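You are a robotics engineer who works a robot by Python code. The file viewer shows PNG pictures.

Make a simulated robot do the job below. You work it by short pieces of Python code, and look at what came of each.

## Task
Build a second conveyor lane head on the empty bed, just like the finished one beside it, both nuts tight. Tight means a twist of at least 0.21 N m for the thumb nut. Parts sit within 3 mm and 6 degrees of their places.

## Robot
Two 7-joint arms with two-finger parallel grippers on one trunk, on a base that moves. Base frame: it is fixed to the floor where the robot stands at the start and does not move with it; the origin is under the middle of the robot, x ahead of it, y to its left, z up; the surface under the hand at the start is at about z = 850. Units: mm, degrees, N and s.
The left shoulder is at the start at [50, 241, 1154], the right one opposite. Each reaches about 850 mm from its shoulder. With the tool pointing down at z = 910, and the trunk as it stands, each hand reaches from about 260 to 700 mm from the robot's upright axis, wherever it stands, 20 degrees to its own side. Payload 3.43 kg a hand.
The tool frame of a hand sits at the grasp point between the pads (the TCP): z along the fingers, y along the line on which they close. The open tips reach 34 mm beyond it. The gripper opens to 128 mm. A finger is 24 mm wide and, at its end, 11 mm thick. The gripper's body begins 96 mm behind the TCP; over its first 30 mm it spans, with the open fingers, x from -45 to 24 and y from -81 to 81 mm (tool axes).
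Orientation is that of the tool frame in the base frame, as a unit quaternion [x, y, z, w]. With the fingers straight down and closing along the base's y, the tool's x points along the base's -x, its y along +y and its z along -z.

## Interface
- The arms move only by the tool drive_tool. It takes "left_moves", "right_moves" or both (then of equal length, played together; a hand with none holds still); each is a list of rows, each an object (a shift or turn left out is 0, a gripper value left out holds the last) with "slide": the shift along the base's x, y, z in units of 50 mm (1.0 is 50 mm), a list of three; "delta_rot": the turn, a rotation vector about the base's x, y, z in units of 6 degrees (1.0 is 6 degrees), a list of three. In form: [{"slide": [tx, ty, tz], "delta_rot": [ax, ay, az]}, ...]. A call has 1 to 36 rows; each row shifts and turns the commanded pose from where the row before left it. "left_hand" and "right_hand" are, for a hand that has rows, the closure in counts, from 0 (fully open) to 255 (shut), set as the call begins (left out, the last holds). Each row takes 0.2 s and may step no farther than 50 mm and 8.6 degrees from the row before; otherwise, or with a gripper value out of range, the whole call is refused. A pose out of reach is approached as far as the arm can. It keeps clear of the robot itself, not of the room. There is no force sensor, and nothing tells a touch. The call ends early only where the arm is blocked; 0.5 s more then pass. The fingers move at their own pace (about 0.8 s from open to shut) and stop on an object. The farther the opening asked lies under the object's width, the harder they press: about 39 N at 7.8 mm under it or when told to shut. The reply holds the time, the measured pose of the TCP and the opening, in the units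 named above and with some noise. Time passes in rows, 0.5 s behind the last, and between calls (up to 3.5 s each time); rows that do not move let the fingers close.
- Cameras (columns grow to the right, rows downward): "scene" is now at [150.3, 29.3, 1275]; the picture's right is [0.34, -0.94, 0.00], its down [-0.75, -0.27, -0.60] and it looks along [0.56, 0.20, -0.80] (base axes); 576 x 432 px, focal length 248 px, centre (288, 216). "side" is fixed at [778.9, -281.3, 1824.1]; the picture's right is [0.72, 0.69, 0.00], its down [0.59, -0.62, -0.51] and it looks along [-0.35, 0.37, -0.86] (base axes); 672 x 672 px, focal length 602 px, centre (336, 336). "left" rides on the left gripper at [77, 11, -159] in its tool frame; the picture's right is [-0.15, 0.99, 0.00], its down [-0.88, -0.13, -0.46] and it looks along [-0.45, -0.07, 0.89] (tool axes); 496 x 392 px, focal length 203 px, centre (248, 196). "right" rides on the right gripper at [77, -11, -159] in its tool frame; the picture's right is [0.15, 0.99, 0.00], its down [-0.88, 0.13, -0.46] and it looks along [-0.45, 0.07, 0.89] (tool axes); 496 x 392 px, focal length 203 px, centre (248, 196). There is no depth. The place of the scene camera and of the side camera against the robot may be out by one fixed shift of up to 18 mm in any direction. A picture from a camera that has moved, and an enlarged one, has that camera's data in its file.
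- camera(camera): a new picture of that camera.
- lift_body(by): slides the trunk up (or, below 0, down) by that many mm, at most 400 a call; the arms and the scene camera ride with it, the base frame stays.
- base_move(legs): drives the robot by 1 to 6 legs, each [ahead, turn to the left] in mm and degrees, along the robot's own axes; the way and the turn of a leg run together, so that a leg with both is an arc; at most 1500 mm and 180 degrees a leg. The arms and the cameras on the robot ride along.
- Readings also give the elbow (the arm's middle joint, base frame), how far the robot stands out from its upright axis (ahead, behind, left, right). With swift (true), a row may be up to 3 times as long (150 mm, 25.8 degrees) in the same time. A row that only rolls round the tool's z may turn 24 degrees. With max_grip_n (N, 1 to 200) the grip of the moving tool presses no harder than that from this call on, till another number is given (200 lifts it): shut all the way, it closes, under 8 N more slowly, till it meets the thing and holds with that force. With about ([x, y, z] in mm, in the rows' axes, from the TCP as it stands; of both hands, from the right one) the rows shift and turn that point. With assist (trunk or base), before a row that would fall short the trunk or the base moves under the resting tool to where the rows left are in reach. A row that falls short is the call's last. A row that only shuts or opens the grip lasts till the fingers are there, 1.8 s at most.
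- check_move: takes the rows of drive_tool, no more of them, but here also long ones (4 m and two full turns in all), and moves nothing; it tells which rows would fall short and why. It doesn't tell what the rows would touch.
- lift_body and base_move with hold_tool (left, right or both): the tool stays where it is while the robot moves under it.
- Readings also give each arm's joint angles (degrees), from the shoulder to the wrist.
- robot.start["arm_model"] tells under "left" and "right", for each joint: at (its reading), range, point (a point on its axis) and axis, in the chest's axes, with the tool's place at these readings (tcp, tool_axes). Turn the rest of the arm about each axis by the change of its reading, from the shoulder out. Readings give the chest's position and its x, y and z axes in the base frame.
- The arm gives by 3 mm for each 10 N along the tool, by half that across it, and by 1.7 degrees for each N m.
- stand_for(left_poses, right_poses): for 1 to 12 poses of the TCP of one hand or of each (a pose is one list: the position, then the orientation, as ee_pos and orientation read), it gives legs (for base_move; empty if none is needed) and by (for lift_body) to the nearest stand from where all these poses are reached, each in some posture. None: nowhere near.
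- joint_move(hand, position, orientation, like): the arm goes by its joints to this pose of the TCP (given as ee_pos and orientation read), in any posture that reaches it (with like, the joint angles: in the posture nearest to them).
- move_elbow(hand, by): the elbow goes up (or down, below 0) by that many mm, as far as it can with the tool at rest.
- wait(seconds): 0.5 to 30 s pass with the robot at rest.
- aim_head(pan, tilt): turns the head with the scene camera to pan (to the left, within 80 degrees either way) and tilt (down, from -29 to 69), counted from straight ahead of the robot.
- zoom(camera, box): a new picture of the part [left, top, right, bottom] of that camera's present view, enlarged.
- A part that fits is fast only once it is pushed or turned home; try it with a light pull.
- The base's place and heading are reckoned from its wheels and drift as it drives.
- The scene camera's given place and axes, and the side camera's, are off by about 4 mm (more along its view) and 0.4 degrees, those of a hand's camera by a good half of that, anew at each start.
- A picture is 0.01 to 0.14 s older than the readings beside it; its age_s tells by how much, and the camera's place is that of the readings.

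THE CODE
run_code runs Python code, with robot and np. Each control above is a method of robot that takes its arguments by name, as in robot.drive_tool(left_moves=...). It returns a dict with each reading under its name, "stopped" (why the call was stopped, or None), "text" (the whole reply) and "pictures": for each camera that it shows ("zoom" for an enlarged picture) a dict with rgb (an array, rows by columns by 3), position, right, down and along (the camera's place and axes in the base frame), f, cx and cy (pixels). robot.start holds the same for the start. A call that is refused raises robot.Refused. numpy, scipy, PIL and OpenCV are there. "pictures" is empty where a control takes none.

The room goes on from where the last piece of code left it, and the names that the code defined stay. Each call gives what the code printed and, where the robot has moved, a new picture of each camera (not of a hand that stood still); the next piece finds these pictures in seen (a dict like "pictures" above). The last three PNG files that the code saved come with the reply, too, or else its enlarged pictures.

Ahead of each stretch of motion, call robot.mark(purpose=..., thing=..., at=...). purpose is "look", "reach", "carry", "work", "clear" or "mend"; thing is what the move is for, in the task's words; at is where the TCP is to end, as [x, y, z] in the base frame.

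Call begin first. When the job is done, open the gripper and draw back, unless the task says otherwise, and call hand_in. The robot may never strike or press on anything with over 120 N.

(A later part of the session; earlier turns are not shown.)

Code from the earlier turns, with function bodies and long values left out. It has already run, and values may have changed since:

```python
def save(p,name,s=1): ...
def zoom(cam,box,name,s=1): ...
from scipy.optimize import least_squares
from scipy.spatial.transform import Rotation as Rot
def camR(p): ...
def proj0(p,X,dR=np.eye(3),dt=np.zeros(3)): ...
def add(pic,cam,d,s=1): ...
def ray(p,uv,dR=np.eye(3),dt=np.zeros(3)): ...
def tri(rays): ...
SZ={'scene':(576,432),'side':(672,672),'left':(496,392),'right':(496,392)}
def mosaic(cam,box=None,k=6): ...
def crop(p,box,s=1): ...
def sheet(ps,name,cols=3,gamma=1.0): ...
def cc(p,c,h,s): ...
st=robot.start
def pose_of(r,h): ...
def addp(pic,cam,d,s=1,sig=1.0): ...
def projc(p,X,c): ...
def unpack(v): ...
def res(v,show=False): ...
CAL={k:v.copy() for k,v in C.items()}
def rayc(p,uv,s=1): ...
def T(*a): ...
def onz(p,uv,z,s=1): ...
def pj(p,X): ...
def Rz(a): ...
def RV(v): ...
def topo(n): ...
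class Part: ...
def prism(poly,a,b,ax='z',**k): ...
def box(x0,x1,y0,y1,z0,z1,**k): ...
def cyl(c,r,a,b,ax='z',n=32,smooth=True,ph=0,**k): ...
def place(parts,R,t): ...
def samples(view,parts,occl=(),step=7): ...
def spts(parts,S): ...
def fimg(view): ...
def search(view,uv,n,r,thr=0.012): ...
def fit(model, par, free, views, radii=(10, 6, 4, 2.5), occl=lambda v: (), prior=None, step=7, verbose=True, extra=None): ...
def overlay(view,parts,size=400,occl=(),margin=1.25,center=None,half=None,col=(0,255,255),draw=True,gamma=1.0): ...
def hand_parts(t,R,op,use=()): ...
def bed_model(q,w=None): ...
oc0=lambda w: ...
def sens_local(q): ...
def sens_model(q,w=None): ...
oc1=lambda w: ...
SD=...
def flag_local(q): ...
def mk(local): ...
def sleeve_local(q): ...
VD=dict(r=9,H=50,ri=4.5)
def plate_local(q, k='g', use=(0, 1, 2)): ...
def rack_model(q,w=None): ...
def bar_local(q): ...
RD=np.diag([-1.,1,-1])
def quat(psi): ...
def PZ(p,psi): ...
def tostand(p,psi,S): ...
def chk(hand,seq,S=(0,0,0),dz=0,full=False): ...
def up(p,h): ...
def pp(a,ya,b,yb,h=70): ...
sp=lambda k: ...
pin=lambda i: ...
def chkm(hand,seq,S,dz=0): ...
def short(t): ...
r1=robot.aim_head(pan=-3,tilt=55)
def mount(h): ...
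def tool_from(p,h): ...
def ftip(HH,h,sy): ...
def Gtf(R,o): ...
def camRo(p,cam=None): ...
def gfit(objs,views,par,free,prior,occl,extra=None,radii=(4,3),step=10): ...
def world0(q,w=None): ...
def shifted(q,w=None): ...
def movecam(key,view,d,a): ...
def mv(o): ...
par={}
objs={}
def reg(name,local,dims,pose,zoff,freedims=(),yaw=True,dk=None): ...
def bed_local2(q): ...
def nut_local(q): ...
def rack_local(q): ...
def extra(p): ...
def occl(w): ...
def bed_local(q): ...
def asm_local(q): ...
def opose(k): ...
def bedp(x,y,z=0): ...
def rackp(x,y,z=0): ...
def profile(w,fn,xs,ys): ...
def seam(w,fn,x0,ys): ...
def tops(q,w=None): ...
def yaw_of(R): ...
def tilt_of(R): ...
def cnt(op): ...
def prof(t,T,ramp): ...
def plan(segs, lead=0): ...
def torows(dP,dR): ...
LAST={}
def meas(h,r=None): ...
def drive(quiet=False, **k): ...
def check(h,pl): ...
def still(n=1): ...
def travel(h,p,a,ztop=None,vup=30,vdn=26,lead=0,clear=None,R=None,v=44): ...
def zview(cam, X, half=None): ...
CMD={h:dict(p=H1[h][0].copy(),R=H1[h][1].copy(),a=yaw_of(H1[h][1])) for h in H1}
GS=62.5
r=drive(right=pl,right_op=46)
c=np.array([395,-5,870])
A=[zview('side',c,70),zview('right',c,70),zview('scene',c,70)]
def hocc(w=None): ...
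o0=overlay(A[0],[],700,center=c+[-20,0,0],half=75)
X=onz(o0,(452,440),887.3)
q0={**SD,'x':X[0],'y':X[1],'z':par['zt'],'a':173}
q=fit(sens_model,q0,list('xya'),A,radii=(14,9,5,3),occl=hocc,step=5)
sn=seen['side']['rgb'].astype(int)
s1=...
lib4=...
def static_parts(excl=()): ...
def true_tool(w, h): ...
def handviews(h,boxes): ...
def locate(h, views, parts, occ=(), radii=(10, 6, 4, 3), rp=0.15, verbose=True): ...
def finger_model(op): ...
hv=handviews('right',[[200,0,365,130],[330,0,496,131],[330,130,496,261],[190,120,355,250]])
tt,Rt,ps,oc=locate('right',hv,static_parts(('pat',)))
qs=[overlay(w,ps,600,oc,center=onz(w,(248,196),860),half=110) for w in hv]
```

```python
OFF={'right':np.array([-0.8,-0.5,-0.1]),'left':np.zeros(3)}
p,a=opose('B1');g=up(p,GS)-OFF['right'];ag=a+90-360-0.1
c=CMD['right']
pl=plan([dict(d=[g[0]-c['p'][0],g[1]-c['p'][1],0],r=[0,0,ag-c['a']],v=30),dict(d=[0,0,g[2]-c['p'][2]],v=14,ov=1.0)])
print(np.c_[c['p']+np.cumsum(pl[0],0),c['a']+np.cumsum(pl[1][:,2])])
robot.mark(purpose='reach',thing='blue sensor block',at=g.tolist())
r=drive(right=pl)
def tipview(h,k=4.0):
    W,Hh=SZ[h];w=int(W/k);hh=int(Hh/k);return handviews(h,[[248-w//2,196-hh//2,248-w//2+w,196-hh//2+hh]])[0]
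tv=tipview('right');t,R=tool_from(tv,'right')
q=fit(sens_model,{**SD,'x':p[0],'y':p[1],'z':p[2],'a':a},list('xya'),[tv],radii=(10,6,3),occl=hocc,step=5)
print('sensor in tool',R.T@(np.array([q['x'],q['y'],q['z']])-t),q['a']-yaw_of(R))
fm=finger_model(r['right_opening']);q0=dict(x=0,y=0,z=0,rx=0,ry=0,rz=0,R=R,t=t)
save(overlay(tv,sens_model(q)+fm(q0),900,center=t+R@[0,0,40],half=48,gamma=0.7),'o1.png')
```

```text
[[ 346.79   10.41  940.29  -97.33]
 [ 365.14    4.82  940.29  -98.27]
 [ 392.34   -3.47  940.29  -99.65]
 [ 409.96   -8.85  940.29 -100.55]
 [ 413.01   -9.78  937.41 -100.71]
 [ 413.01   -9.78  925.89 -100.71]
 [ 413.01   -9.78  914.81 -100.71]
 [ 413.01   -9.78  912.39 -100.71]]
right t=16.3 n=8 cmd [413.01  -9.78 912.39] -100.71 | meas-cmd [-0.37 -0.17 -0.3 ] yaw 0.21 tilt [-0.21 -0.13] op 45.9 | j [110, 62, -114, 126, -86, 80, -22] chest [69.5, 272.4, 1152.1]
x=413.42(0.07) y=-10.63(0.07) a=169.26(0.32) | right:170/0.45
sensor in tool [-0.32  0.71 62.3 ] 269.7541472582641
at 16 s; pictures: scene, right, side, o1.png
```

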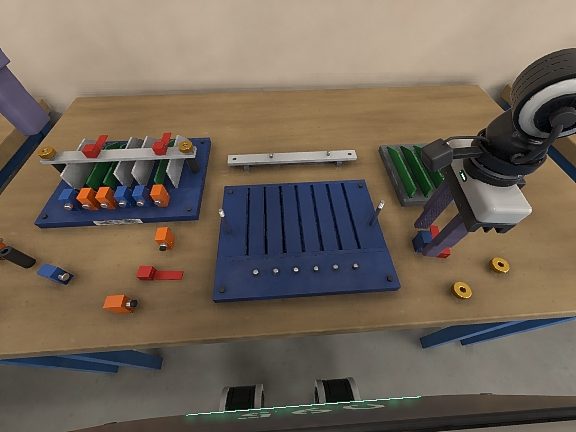

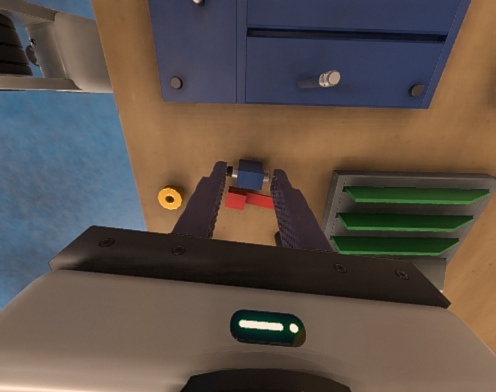

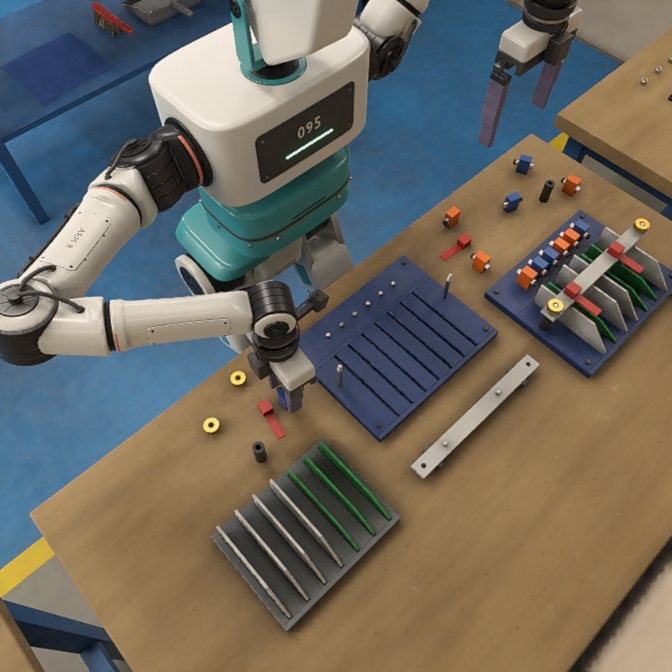

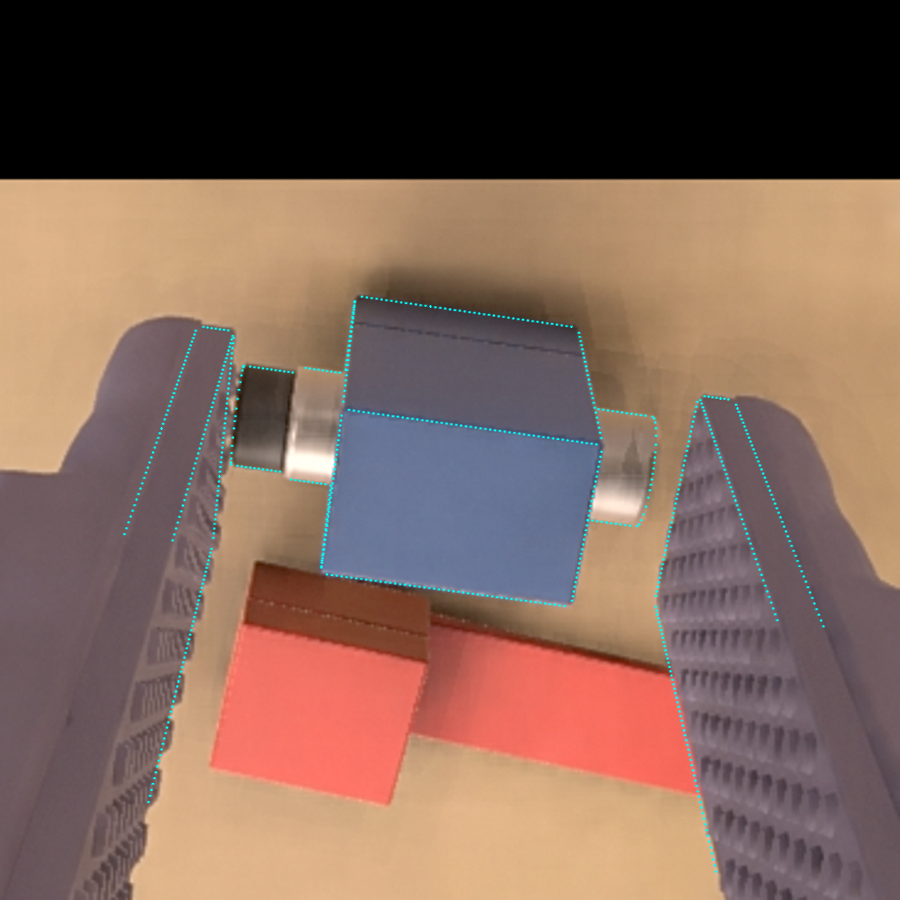

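```python
c=CMD['right'];A0=par['bed.a']
tgt=bedp(-86.1,(2-3.5)*34,62.3+17)-OFF['right'];at=A0-269.75-0.1
pl=travel('right',tgt,at,ztop=c['p'][2]+48,vup=22,vdn=12)
txt=check('right',pl);print(txt,len(pl[0]))
if txt.startswith('every'):
    r=drive(right=still(1),right_op=0)
    robot.mark(purpose='carry',thing='blue sensor block',at=(tgt-[0,0,17]).tolist())
    r=drive(right=pl)
```

```text
every row is in reach 27
right t=17.3 n=1 cmd [413.01  -9.78 912.39] -100.71 | meas-cmd [-0.54 -0.15 -0.22] yaw 0.22 tilt [-0.21 -0.17] op 24.8 | j [110, 62, -114, 126, -86, 80, -22] chest [69.4, 272.4, 1152.1]
right t=23.1 n=27 cmd [382.5  164.06 947.19] -273.68 | meas-cmd [-0.94 -1.82  0.46] yaw 0.06 tilt [-0.1  -0.12] op 24.8 | j [133, 20, -126, 126, -63, 55, 173] chest [68.5, 273.0, 1152.4]
at 23 s; pictures: scene, right, side
```

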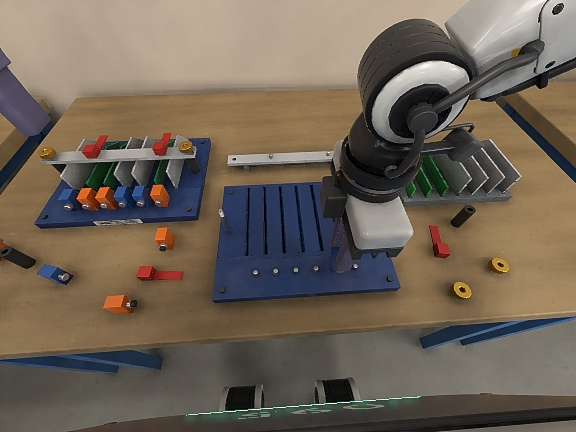

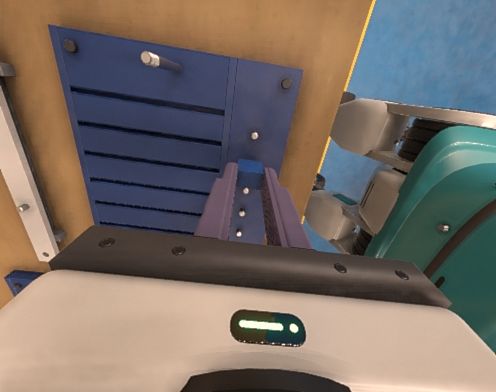

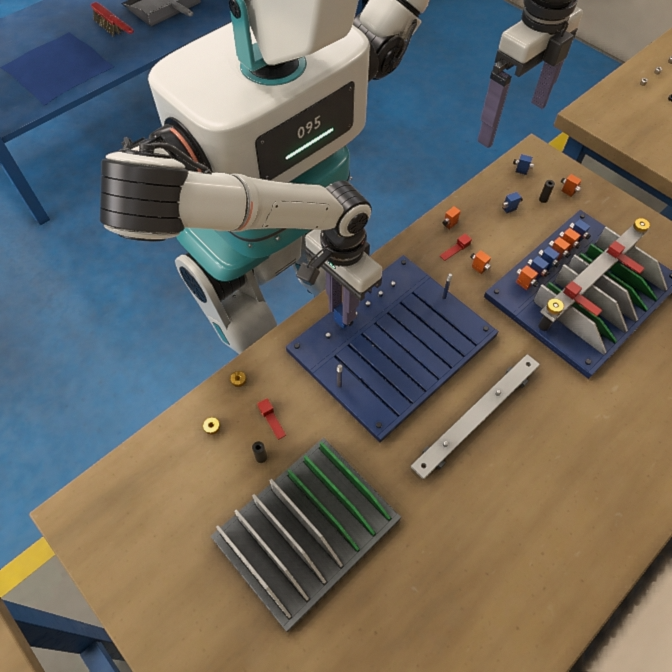

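```python
lib5=r'''
def corr(w,h,tt,Rt):
    t,R=tool_from(w,h);Q=Rt@R.T;v=dict(w);v['R0']=Q@camR(w);v['position']=Q@(np.array(w['position'])-t)+tt;return v
HB=[[20,0,190,134],[170,0,340,134],[326,0,496,134],[40,115,210,249],[286,115,456,249]]
def hand_true(h,excl=(),boxes=HB,verbose=True,occ=()):
    hv=handviews(h,boxes);tv=tipview(h)
    tt,Rt,ps,oc=locate(h,hv+[tv],static_parts(excl),radii=(8,5,3,2.5),verbose=verbose,occ=occ)
    c=CMD[h];c['m']=(tt,Rt);t,R=tool_from(tv,h)
    print(' true-cmd',tt-c['p'],'true-read',tt-t,'yaw %.2f'%((yaw_of(Rt)-c['a']+180)%360-180),'tilt',tilt_of(Rt))
    return tt,Rt,corr(tv,h,tt,Rt),[corr(w,h,tt,Rt) for w in hv]
def free_model(parts):
    def m(q,w=None): return place(parts,RV([q['rx'],q['ry'],0])@Rz(q['a']),[q['x'],q['y'],q['z']])
    return m
def body_occ(h):
    t,R=CMD[h]['m'];return place([box(-45,45,-50,50,-280,-150,use=()),box(-45,-24,-20,20,-140,-96,use=()),box(55,100,-35,35,-190,-150,use=())],R,t)
def fit_part(parts,p,a,views,free=('x','y','z','a','rx','ry'),prior=None,radii=(8,5,3,2.5),occ=(),pic='o1',step=5,size=450,tilt=(0,0),**k):
    m=free_model(parts);pr=dict(x=3,y=3,z=0.5,a=1,rx=0.5,ry=0.5);pr.update(prior or {})
    def oc(w): return hocc()+list(occ)+(sum([body_occ(h) for h in CMD if 'm' in CMD[h]],[]) if w['cam'] in('side','scene') else [])
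    q=fit(m,dict(x=p[0],y=p[1],z=p[2],a=a,rx=tilt[0],ry=tilt[1]),list(free),views,radii=radii,occl=oc,step=step,prior=pr)
    if pic: sheet([overlay(w,m(q),size,oc(w),gamma=0.75,**k) for w in views],pic,3)
    return q
def inbed(q): return Rz(-par['bed.a'])@(np.array([q['x'],q['y'],q['z']])-bedp(0,0,0))
def drop(k): objs.pop(k,None)
def setobj(k,parts): objs[k]=(lambda p,parts=parts:parts,[])
'''
open('lib5.py','w').write(lib5);exec(lib5)
drop('B1')
tt,Rt,tv,hv=hand_true('right',('pat',))
p=tt+Rt@[-0.3,0,62.3]
vs=[tv,zview('side',p+[0,0,10]),zview('scene',p+[0,0,10])]
q=fit_part(sens_local(SD),p,A0,vs);print('in bed',inbed(q),q['a']-A0,'in tool',Rt.T@(np.array([q['x'],q['y'],q['z']])-tt))
```

```text
x=1.24(0.20) y=1.42(0.13) z=-0.54(0.23) rx=0.03(0.06) ry=-0.02(0.09) rz=0.04(0.03) | right:213/0.18 right:115/0.28 right:309/0.15 right:6/0.15 right:58/0.15
 true-cmd [ 0.3  -0.4  -0.08] true-read [ 1.24  1.42 -0.54] yaw 0.10 tilt [-0.07 -0.15]
x=382.81(0.12) y=163.63(0.09) z=885.12(0.15) a=-3.51(0.31) rx=-0.42(0.19) ry=-0.28(0.27) | right:124/0.60 side:104/0.26 scene:70/0.34
in bed [-84.99 -50.86  17.33] 0.3111170488912207 in tool [-0.03  0.14 62.  ]
at 23 s; pictures: o1.png
```

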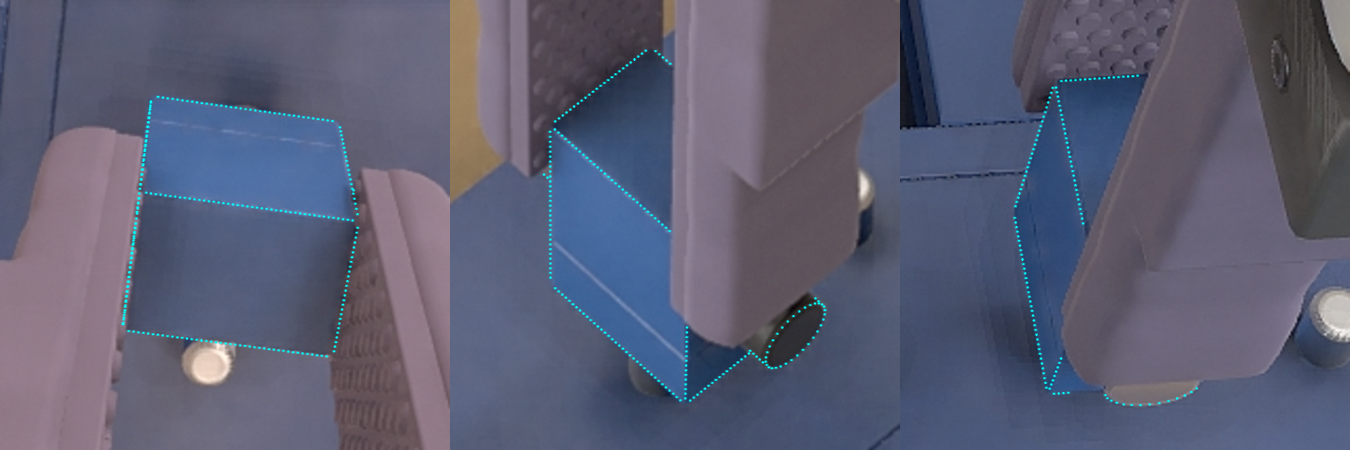

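```python
def insert(h,dxy,dz,da=0,tilt=(0,0),v=6,first=5):
    return plan([dict(d=[dxy[0],dxy[1],0],r=[tilt[0],tilt[1],da],v=4,w=1,ramp=0.8),dict(d=[0,0,-dz],v=v,at=0.3,ramp=1.8)])
e=bedp(-86.1,-51,0)-[q['x'],q['y'],q['z']]
pl=insert('right',e[:2],-e[2]+2.5,A0-q['a'])
print(np.cumsum(pl[0],0))
robot.mark(purpose='carry',thing='blue sensor block',at=(CMD['right']['p']+pl[0].sum(0)).tolist())
r=drive(right=pl)
tt,Rt,tv,hv=hand_true('right',('pat',))
p=tt+Rt@[0,0,62.0]
vs=[tv,zview('side',p+[0,0,10]),zview('scene',p+[0,0,10])]
q=fit_part(sens_local(SD),p,A0,vs,prior=dict(z=2));print('in bed',inbed(q),q['a']-A0,'in tool',Rt.T@(np.array([q['x'],q['y'],q['z']])-tt))
```

```text
[[ -0.7   -0.04  -0.31]
 [ -1.12  -0.06  -3.65]
 [ -1.12  -0.06  -9.01]
 [ -1.12  -0.06 -14.42]
 [ -1.12  -0.06 -18.84]
 [ -1.12  -0.06 -19.83]]
right t=24.3 n=6 cmd [381.38 164.   927.37] -273.99 | meas-cmd [ 0.55 -1.17  1.26] yaw -0.19 tilt [-0.12 -0.09] op 24.8 | j [135, 16, -132, 126, -62, 49, 173] chest [68.1, 273.2, 1152.0]
x=-0.14(0.17) y=0.80(0.10) z=1.03(0.21) rx=0.04(0.06) ry=0.01(0.08) rz=0.11(0.03) | right:214/0.24 right:106/0.25 right:323/0.15 right:7/0.12 right:54/0.16
 true-cmd [ 0.41 -0.37  2.28] true-read [-0.14  0.8   1.03] yaw -0.09 tilt [-0.08 -0.08]
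x=381.74(0.13) y=163.56(0.09) z=867.82(0.18) a=-3.99(0.34) rx=-0.46(0.20) ry=-0.31(0.27) | right:122/0.58 side:103/0.38 scene:65/0.37
in bed [-86.05 -51.     0.03] -0.16623910855717883 in tool [-0.    0.13 61.83]
at 24 s; pictures: scene, right, side, o1.png
```

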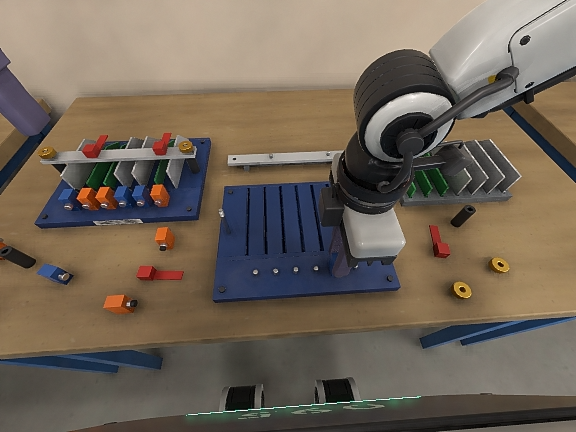

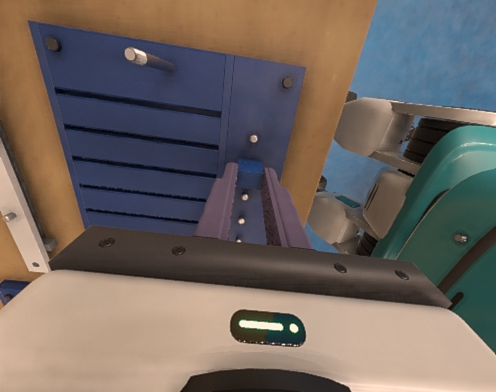

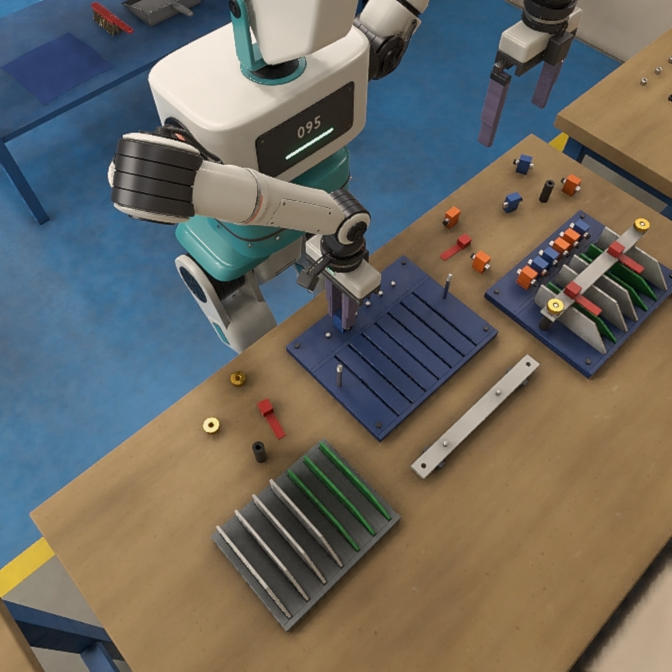

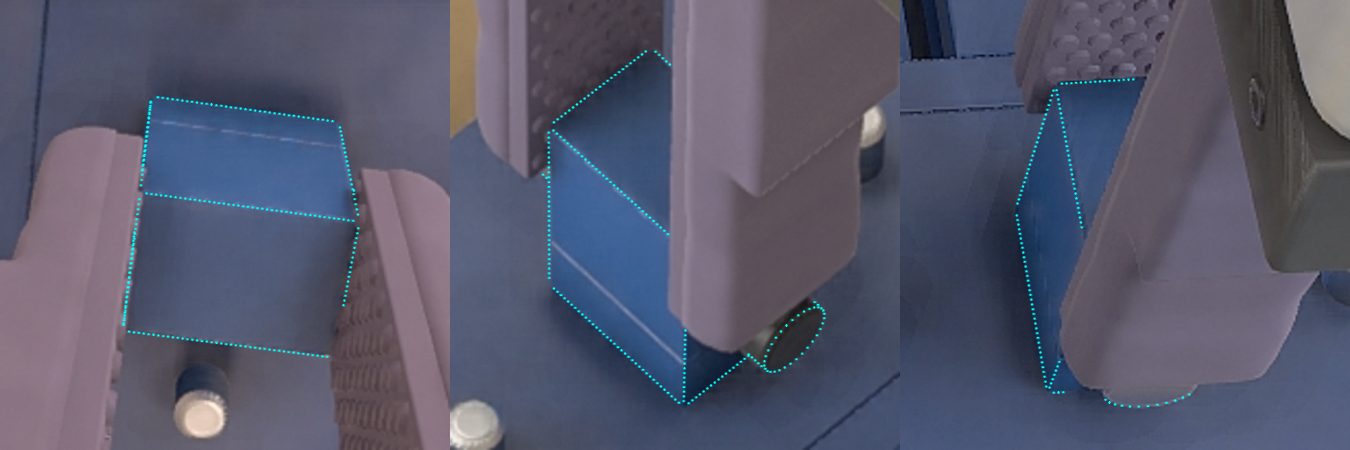

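```python
def release(h,op,dz=2.2,thing=''):
    robot.mark(purpose='clear',thing=thing,at=up(CMD[h]['p'],dz).tolist())
    return drive(**{h:(np.array([[0,0,dz]],float),np.zeros((1,3))),h+'_op':op})
def show(h,pl): c=CMD[h];print(np.round(np.c_[c['p']+np.cumsum(pl[0],0),c['a']+np.cumsum(pl[1][:,2])]).astype(int).tolist())
def go(h,pl,purpose,thing,at=None,op=None,**k):
    txt=check(h,pl)
    if not txt.startswith('every'): print(txt);show(h,pl);raise RuntimeError('not in reach')
    robot.mark(purpose=purpose,thing=thing,at=[float(v) for v in (at if at is not None else CMD[h]['p']+pl[0].sum(0))])
    return drive(**{h:pl,h+'_op':op},**k)
setobj('pin2',place(sens_local(SD),Rz(A0),bedp(-86.1,-51,0)))
OFF['right']=np.array([0,-0.4,-0.1])
release('right',42,thing='blue sensor block')
p,_=opose('SR');g=up(p,59)-OFF['right']
pl=travel('right',up(g,36),A0-180,ztop=985);show('right',pl)
r=go('right',pl,'reach','sleeve',g)
VD.update(r=9.9,H=49.4)
tt,Rt,tv,hv=hand_true('right',('pat','SR'))
vs=[tv,zview('side',up(p,25)),zview('scene',up(p,25))]
q=fit_part(sleeve_local(VD),p,0,vs,free='xy');print(np.array([q['x'],q['y']])-p[:2])
```

```text
right t=25.2 n=1 cmd [381.38 164.   929.57] -273.99 | meas-cmd [ 0.3  -0.58 -0.2 ] yaw -0.22 tilt [-0.1  -0.06] op 41.7 | j [135, 16, -132, 126, -62, 48, 173] chest [67.9, 272.3, 1151.6]
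[[381, 164, 935, -274], [381, 164, 960, -274], [382, 161, 982, -273], [386, 145, 985, -268], [392, 121, 985, -260], [399, 97, 985, -252], [405, 72, 985, -244], [412, 48, 985, -236], [418, 23, 985, -227], [424, -1, 985, -219], [431, -26, 985, -211], [437, -51, 985, -203], [443, -75, 985, -195], [449, -97, 985, -188], [452, -108, 975, -184], [452, -109, 952, -184], [452, -109, 945, -184]]
right t=29.0 n=17 cmd [ 452.2  -108.82  944.89] -183.83 | meas-cmd [-0.18  0.75  0.85] yaw -0.35 tilt [0.06 0.11] op 41.7 | j [122, 68, -124, 111, -80, 83, 39] chest [68.2, 271.2, 1154.4]
x=-1.31(0.08) y=-0.52(0.05) z=-0.37(0.09) rx=0.06(0.02) ry=0.10(0.05) rz=0.06(0.02) | right:265/0.22 right:367/0.28 right:275/0.10 right:151/0.19 right:80/0.16 right:52/0.38
 true-cmd [-1.49  0.23  0.48] true-read [-1.31 -0.52 -0.37] yaw -0.29 tilt [0.11 0.21]
x=452.23(0.07) y=-109.17(0.06) | right:99/0.37 side:32/0.14 scene:91/0.35
[0.03 0.05]
at 29 s; pictures: scene, right, side, o1.png
```

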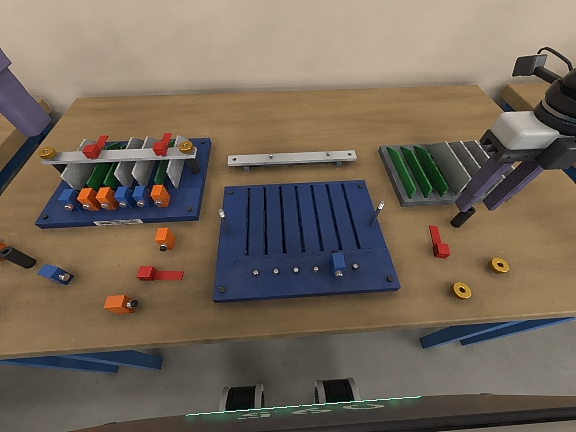

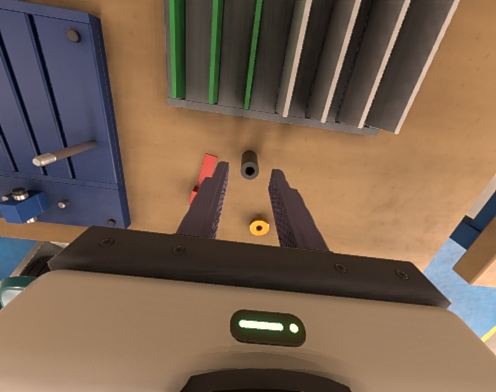

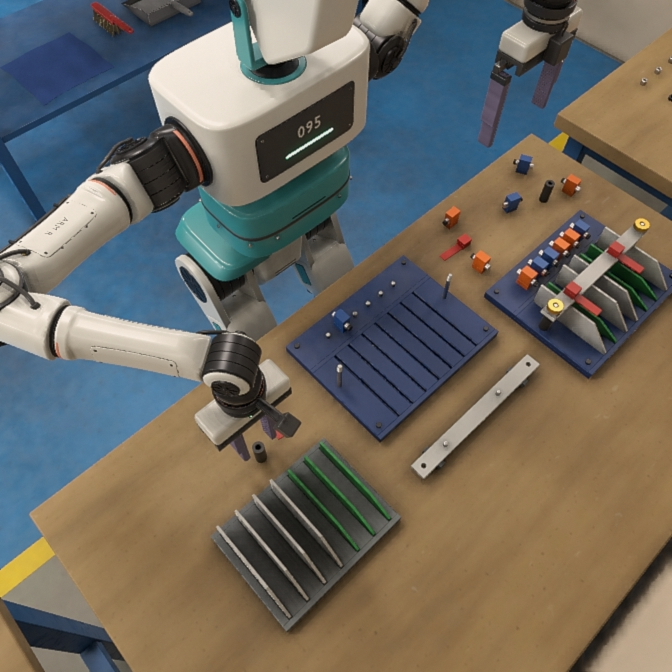

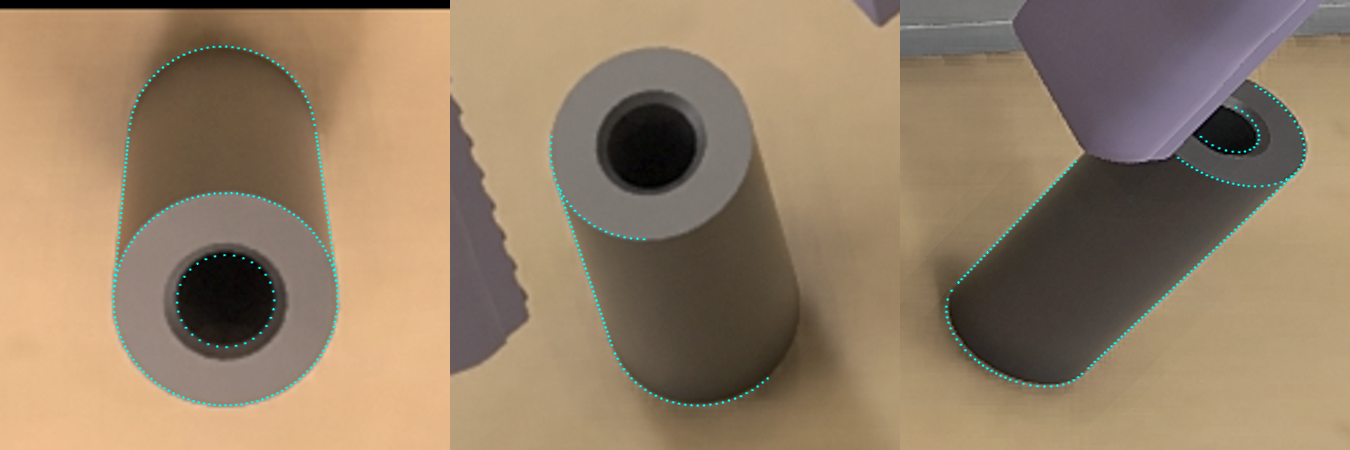

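```python
def descend(h,target,da=0,v=16,tilt=(0,0)):
    e=np.array(target)-CMD[h]['m'][0]
    return plan([dict(d=[e[0],e[1],0],r=[tilt[0],tilt[1],da],v=6,w=2,ramp=0.8),dict(d=[0,0,e[2]],v=v,at=0.2,ramp=1.6)])
r=go('right',descend('right',[q['x'],q['y'],p[2]+59]),'reach','sleeve')
r=drive(right=still(1),right_op=0)
drop('SR')
tgt=bedp(0.1,-137.1,72+59+7)-[-0.5,-0.2,0]
pl=travel('right',tgt,CMD['right']['a'],ztop=1016,vup=34,vdn=10,clear=2.6);show('right',pl)
r=go('right',pl,'carry','sleeve',bedp(0,-137,59))
tt,Rt,tv,hv=hand_true('right',('pat',))
p=tt+Rt@[0,0,59]
vs=[tv,zview('side',up(p,15)),zview('scene',up(p,15))]
q=fit_part(sleeve_local(VD),p,0,vs,free=('x','y','z','rx','ry'),margin=1.6);print('in bed',inbed(q),'in tool',Rt.T@(np.array([q['x'],q['y'],q['z']])-tt))
```

```text
right t=30.3 n=5 cmd [ 453.72 -109.4   908.31] -183.83 | meas-cmd [ 0.55  1.78 -1.15] yaw -0.40 tilt [0.09 0.2 ] op 41.7 | j [116, 68, -123, 111, -84, 79, 39] chest [68.7, 271.7, 1151.9]
right t=31.3 n=1 cmd [ 453.72 -109.4   908.31] -183.83 | meas-cmd [ 0.65  0.36 -0.46] yaw 0.07 tilt [-0.02  0.11] op 17.6 | j [116, 68, -123, 111, -84, 79, 39] chest [68.7, 271.7, 1151.9]
[[454, -109, 912, -184], [454, -109, 934, -184], [454, -109, 967, -184], [454, -105, 999, -184], [455, -80, 1015, -184], [457, -37, 1016, -184], [459, 7, 1016, -184], [461, 48, 1016, -184], [462, 70, 1011, -184], [462, 72, 1006, -184]]
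right t=33.6 n=10 cmd [ 462.46   72.1  1005.79] -183.83 | meas-cmd [ 0.12 -0.5  -1.21] yaw 0.07 tilt [0.03 0.14] op 17.6 | j [121, 42, -111, 112, -69, 83, 64] chest [67.4, 272.2, 1153.6]
x=-0.79(0.12) y=0.46(0.08) z=0.62(0.07) rx=0.05(0.02) ry=0.01(0.04) rz=0.07(0.01) | right:367/0.20 right:238/0.29 right:434/0.12 right:393/0.21 right:182/0.15 right:179/0.38
 true-cmd [-0.67 -0.04 -0.58] true-read [-0.79  0.46  0.62] yaw 0.14 tilt [0.08 0.15]
x=460.99(0.15) y=72.19(0.15) z=947.04(0.14) rx=0.22(0.20) ry=0.11(0.19) | right:76/0.58 side:49/0.54 scene:70/0.39
in bed [  -0.89 -136.88   79.25] in tool [-0.64 -0.   58.16]
at 34 s; pictures: scene, right, side, o1.png
```

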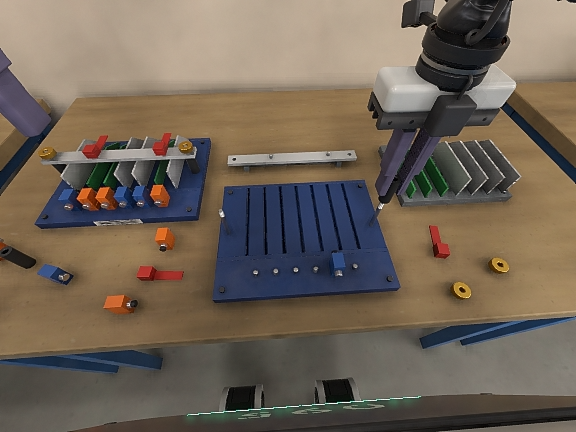

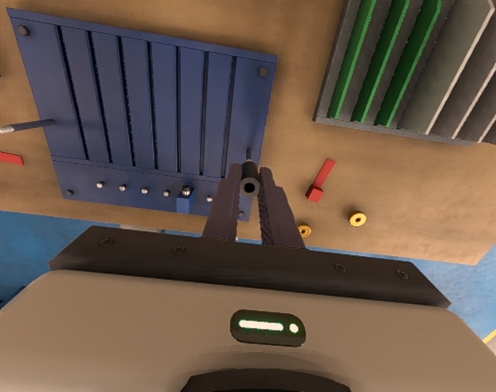

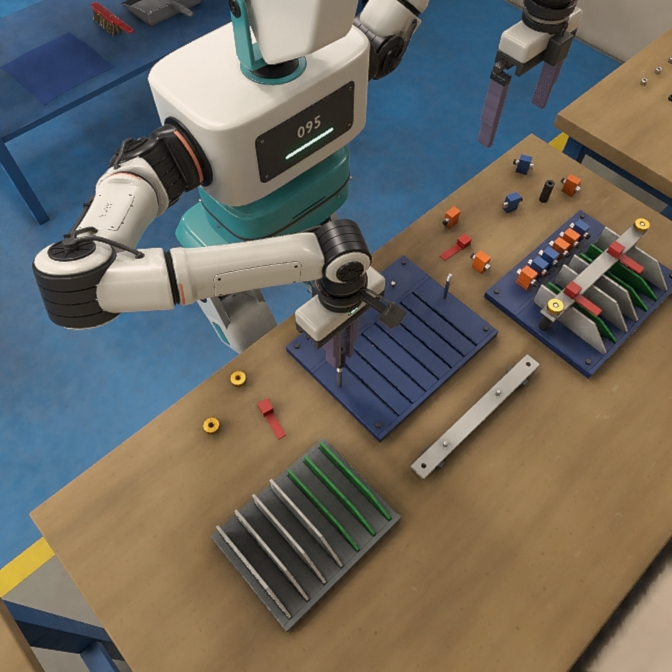

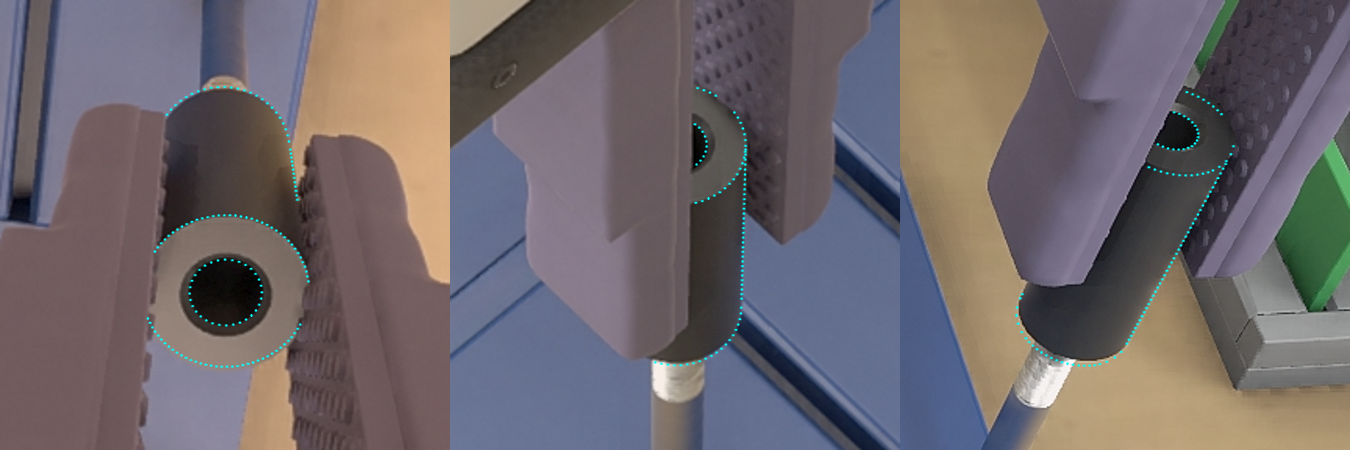

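```python
def slide_on(h,e,press=1.0,tilt=(0,0)):
    dz=-e[2]+press
    return plan([dict(d=[e[0],e[1],0],r=[tilt[0],tilt[1],0],v=4,w=1,ramp=0.8),dict(d=[0,0,-16],v=6,at=0.3,ramp=1.2),dict(d=[0,0,-(dz-16)],v=17,ov=1.4,ramp=2.2)])
e=bedp(0.1,-137.1,0)-[q['x'],q['y'],q['z']]
pl=slide_on('right',e);print(np.cumsum(pl[0],0)[:,2])
r=go('right',pl,'carry','sleeve')
tt,Rt,tv,hv=hand_true('right',('pat',))
p=tt+Rt@[-0.6,0,58.2]
vs=[tv,zview('side',up(p,25)),zview('scene',up(p,25))]
q=fit_part(sleeve_local(VD),p,0,vs,free=('x','y','z'),prior=dict(z=2),margin=1.6);print('in bed',inbed(q),'in tool',Rt.T@(np.array([q['x'],q['y'],q['z']])-tt))
```

```text
[ -0.89  -6.26 -12.1  -19.5  -32.87 -49.39 -65.86 -77.85 -80.25]
right t=35.7 n=9 cmd [463.43  71.82 925.54] -183.83 | meas-cmd [-0.94 -0.21 -0.43] yaw 0.16 tilt [-0.14  0.07] op 17.6 | j [112, 41, -115, 114, -78, 74, 67] chest [67.3, 272.5, 1153.6]
x=0.34(0.07) y=-0.02(0.05) z=0.29(0.06) rx=0.12(0.02) ry=0.06(0.04) rz=-0.04(0.02) | right:289/0.12 right:170/0.29 right:292/0.14 right:333/0.23 right:191/0.24 right:87/0.54
 true-cmd [-0.6  -0.23 -0.14] true-read [ 0.34 -0.02  0.29] yaw 0.12 tilt [-0.02  0.12]
x=462.21(0.08) y=71.37(0.08) z=867.95(0.18) | right:70/0.69 side:47/0.56 scene:65/0.45
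in bed [   0.39 -137.61    0.16] in tool [-0.48  0.23 57.44]
at 36 s; pictures: scene, right, side, o1.png
```

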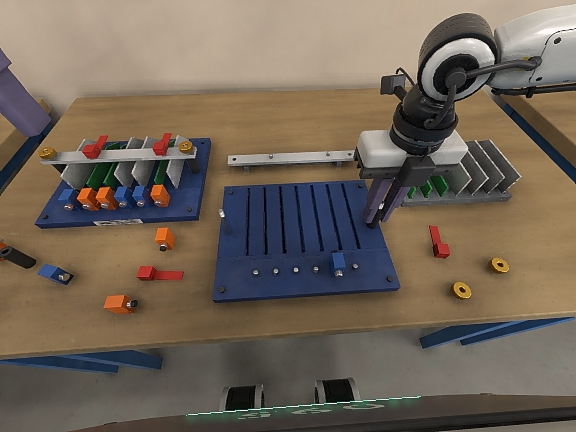

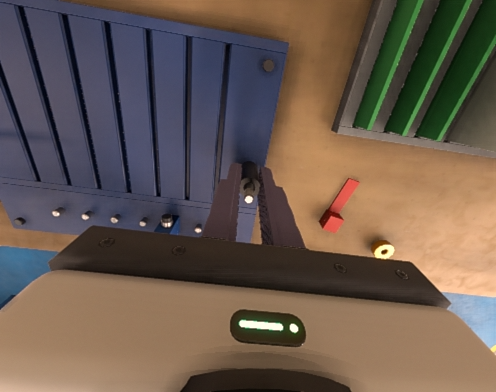

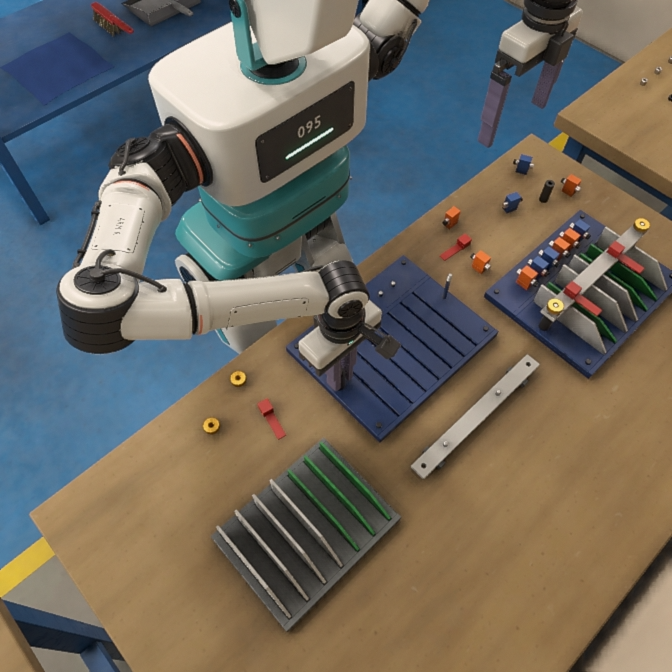

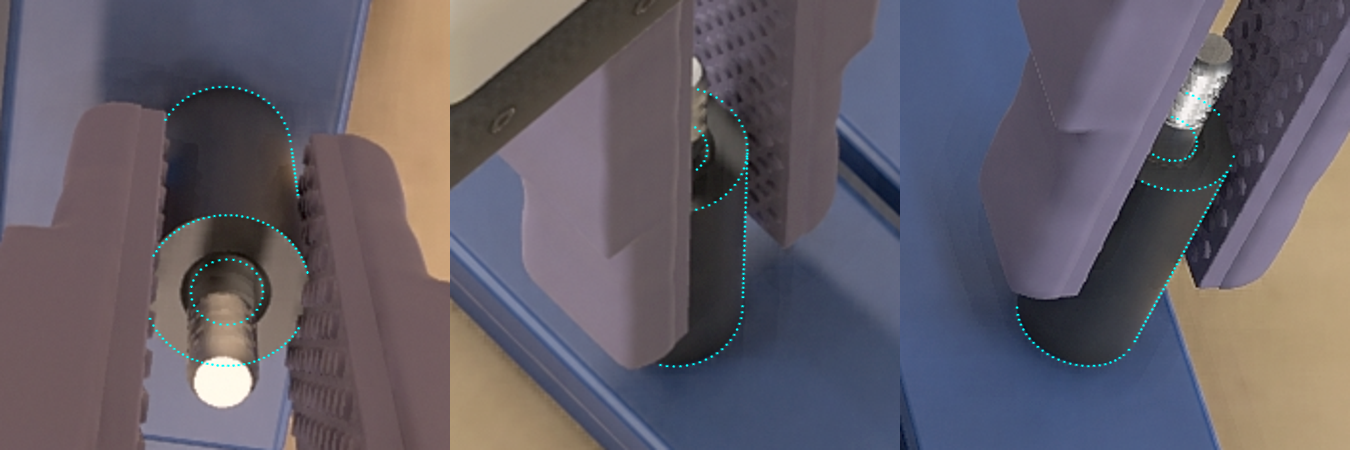

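```python
setobj('slvR',place(sleeve_local(VD)[:1],np.eye(3),bedp(0.1,-137.1,0)))
release('right',30,dz=0.5,thing='sleeve')
GX=-7
g=rackp(GX,102,37-16+34)-[-1,0,0]
pl=travel('right',up(g,30),A0-180,ztop=992,vup=28,clear=1.2);show('right',pl)
r=go('right',pl,'reach','green plate',g)
# left arm: joint angles for its first grasp, in the mirror of the right arm's posture
p,a=opose('O2');print(p,a)
am=st['arm_model']
def fk(h,j):
    m=am[h];R=np.array(m['tool_axes']).T;t=np.array(m['tcp']);el=np.array(m['point'][3])
    for i in range(6,-1,-1):
        Q=RV(np.array(m['axis'][i])*(j[i]-m['at'][i]));o=np.array(m['point'][i]);R=Q@R;t=Q@(t-o)+o
        if i<3: el=Q@(el-o)+o
    cp=np.array(LAST['r']['chest position']);Ca=np.array(LAST['r']['chest axes']).T
    return Ca@t+cp,Ca@R,Ca@el+cp
def ik(h,p,psi,j0,w=0.05):
    rg=np.array(am[h]['range'])
    def f(j):
        t,R,_=fk(h,j);return np.r_[t-p,3*Rot.from_matrix(R@(Rz(psi)@RD).T).as_rotvec(degrees=True),w*(j-j0)]
    s=least_squares(f,np.clip(j0,rg[:,0]+1,rg[:,1]-1),bounds=(rg[:,0],rg[:,1]));return s.x,np.abs(s.fun[:6]).max(),fk(h,s.x)[2]
print(fk('right',r['right_joint angles'])[0])
for psi in(-3.4,176.6):
  for j0 in ([114,66,110,140,83,84,-110],[114,66,110,140,83,84,110],[114,66,110,140,-83,-84,0],[114,66,-110,140,-83,84,0],[114,66,-70,140,-83,84,0]):
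    print(psi,*ik('left',up(p,GS+30),psi,np.array(j0,float)))
```

```text
right t=36.4 n=1 cmd [463.43  71.82 926.04] -183.83 | meas-cmd [-1.04 -0.31 -1.04] yaw 0.16 tilt [-0.06  0.07] op 30.4 | j [112, 41, -115, 114, -78, 74, 67] chest [67.3, 272.4, 1153.6]
[[463, 72, 930, -184], [463, 72, 949, -184], [463, 72, 976, -184], [464, 71, 990, -184], [475, 62, 992, -184], [503, 37, 992, -184], [536, 9, 992, -184], [569, -19, 992, -184], [588, -36, 988, -184], [591, -38, 968, -184], [591, -38, 946, -184], [591, -38, 941, -184]]
right t=39.1 n=12 cmd [590.55 -38.12 941.39] -183.83 | meas-cmd [ 0.48 -1.49 -0.89] yaw 0.08 tilt [0.11 0.16] op 30.4 | j [108, 40, -114, 79, -74, 81, 34] chest [68.2, 271.5, 1153.6]
[368.28 514.63 849.79] -93.43943696014941
[591.13 -39.88 941.97]
-3.4 [150.96 -23.   147.   141.46  63.64  48.08 102.94] 26.190238061844138 [ 282.16  386.68 1398.66]
-3.4 [150.95 -23.   147.   141.35  63.45  48.15 103.2 ] 26.174312517932066 [ 282.22  386.68 1398.62]
-3.4 [150.97 -23.   147.   141.37  63.44  48.12 103.17] 26.112458181577082 [ 282.12  386.68 1398.68]
-3.4 [ 113.27   73.64 -108.4   142.46  -82.94   87.4  -111.68] 0.09704918907147658 [ 255.24  792.79 1189.46]
-3.4 [  94.25   74.41  -88.07  142.45  -84.53   92.78 -111.09] 0.09285622783655417 [ 258.14  793.69 1161.88]
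176.6 [150.95 -23.   147.   141.37  63.48  48.13 -76.84] 26.16021689896145 [ 282.21  386.68 1398.63]
176.6 [170.    32.67 147.   144.   164.   -13.37 156.15] 55.26225213096211 [ 208.48  680.26 1401.85]
176.6 [ 150.97  -23.    147.    141.39 -116.46  -48.11  103.08] 26.142228118799657 [ 282.15  386.68 1398.67]
176.6 [ 116.42   73.39 -111.79  142.42  -82.62   86.43   68.05] 0.05670828510997236 [ 254.4   792.49 1194.28]
176.6 [ 96.45  74.49 -90.41 142.42 -84.33  92.15  68.7 ] 0.057253055986016266 [ 257.46  793.88 1164.93]
at 39 s; pictures: scene, right, side
```

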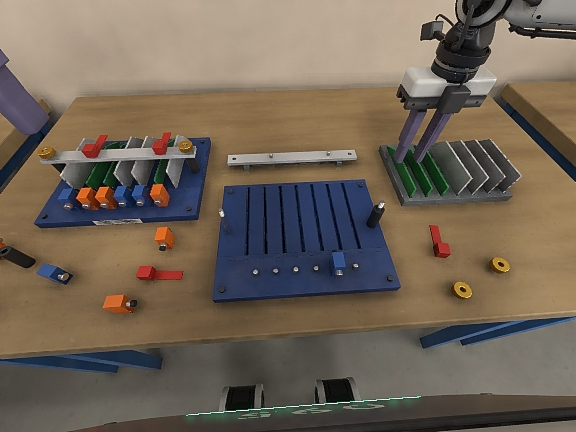

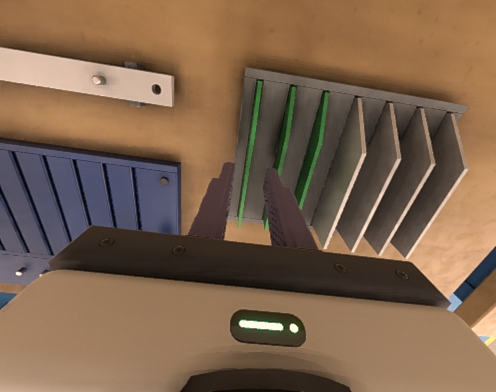

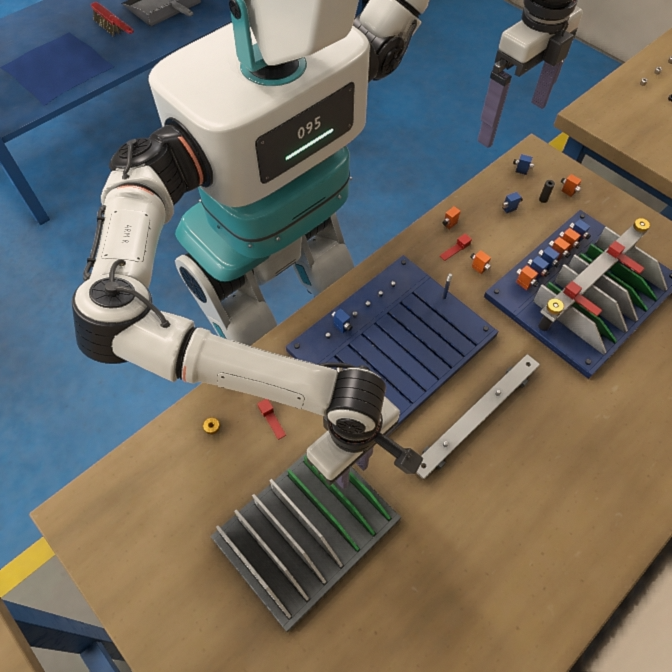

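```python
jl=np.array(r['left_joint angles'])
tg=up(p,1020-p[2]);jt,e_,el=ik('left',tg,a+90,np.array([105,74,-95,142,-84,90,-111.]));print(jt,e_,el)
for u in np.linspace(0,1,11):
    t,R,el=fk('left',jl+u*(jt-jl));print('%.1f'%u,t,'tip',t+34*R[:,2],'z',R[:,2],'elbow',el)
```

```text
[ 112.89   72.16  -89.02  138.31  -68.11   99.65 -111.28] 0.014756942005988094 [ 260.49  789.26 1198.25]
0.0 [ 432.41  518.95 1179.28] tip [ 432.37  518.98 1145.28] z [-0.  0. -1.] elbow [ 197.94  704.35 1386.43]
0.1 [ 417.77  574.64 1176.05] tip [ 419.07  573.48 1142.1 ] z [ 0.04 -0.03 -1.  ] elbow [ 154.39  735.84 1364.41]
0.2 [ 400.2   612.7  1159.69] tip [ 402.19  609.51 1125.9 ] z [ 0.06 -0.09 -0.99] elbow [ 121.93  763.1  1331.08]
0.3 [ 385.77  631.24 1134.12] tip [ 387.91  625.56 1100.67] z [ 0.06 -0.17 -0.98] elbow [ 103.41  785.33 1290.9 ]
0.4 [ 377.22  631.29 1105.23] tip [ 379.    623.14 1072.26] z [ 0.05 -0.24 -0.97] elbow [ 100.03  801.99 1249.12]
0.5 [ 374.06  616.35 1078.41] tip [ 375.01  606.32 1045.93] z [ 0.03 -0.29 -0.96] elbow [ 111.14  812.83 1211.09]
0.6 [ 373.78  591.76 1056.93] tip [ 373.61  580.89 1024.72] z [-0.   -0.32 -0.95] elbow [ 134.34  817.88 1181.59]
0.7 [ 373.69  563.72 1041.51] tip [ 372.45  553.39 1009.14] z [-0.04 -0.3  -0.95] elbow [ 165.78  817.46 1164.29]
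0.8 [ 372.33  538.33 1031.03] tip [370.53 530.06 998.1 ] z [-0.05 -0.24 -0.97] elbow [ 200.68  812.08 1161.33]
0.9 [ 370.01  520.76 1024.02] tip [368.55 516.01 990.38] z [-0.04 -0.14 -0.99] elbow [ 233.88  802.43 1173.09]
1.0 [ 368.28  514.63 1019.99] tip [368.29 514.63 985.99] z [ 0. -0. -1.] elbow [ 260.49  789.26 1198.25]
at 39 s; pictures: none, as the robot has not moved
```

```python
tg=up(p,985-p[2]);jt,e_,el=ik('left',tg,a+90,np.array([112,72,-100,142,-75,90,-111.]));print(jt,el)
robot.mark(purpose='reach',thing='orange sensor block',at=up(p,GS).tolist())
r=robot.joint_move(hand='left',position=tg.tolist(),orientation=quat(a+90),like=jt.tolist());LAST['r']=r
print(r['text'])
CMD['left']=dict(p=tg.copy(),R=Rz(a+90)@RD,a=a+90)
tt,Rt,tv,hv=hand_true('left',('O2',))
vs=[tv,zview('side',up(p,20)),zview('scene',up(p,20))]
q=fit_part(sens_local(SD),p,a,vs,free='xya');print(np.array([q['x'],q['y']])-p[:2],q['a']-a)
```

```text
[ 114.36   73.34  -98.77  140.76  -74.32   93.87 -111.94] [ 255.24  792.   1195.27]
time_s: 43.6
left_ee_pos: [368.2, 515.9, 985.2]
left_orientation: [0.03, 1.0, 0.0, 0.0]
left_opening: 128.2
left_joint angles: [110.9, 73.4, -95.0, 140.9, -74.5, 94.9, -111.6]
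left_elbow: [255.7, 792.1, 1188.9]
right_ee_pos: [591.6, -38.0, 940.7]
right_orientation: [0.999, -0.032, -0.001, 0.0]
right_opening: 30.4
right_joint angles: [108.1, 39.9, -115.0, 79.0, -73.6, 80.2, 34.2]
right_elbow: [326.8, -172.8, 1224.4]
trunk travel left (down, up): [-325.0, 76.0]
robot x, y, heading: [68.3, 274.3, -4.2]
stands out: [645.0, 280.0, 591.0, 498.0]
chest position: [67.5, 272.9, 1151.8]
chest axes: [[0.9975, -0.0713, 0.0002], [0.0713, 0.9975, -0.0002], [-0.0002, 0.0002, 1.0]]
head pan, tilt: [-3.0, 55.0]
x=0.22(0.21) y=-0.46(0.18) z=-1.17(0.14) rx=0.00(0.03) ry=0.03(0.10) rz=-0.06(0.02) | left:60/0.29 left:147/0.24 left:132/0.32 left:140/0.32
 true-cmd [-0.4   0.26  0.05] true-read [ 0.22 -0.46 -1.17] yaw -0.09 tilt [0.01 0.01]
x=368.19(0.04) y=514.61(0.06) a=-93.61(0.19) | left:105/0.32 side:148/0.34 scene:192/0.34
[-0.09 -0.02] -0.17542059257911546
at 44 s; pictures: scene, left, side, o1.png
```

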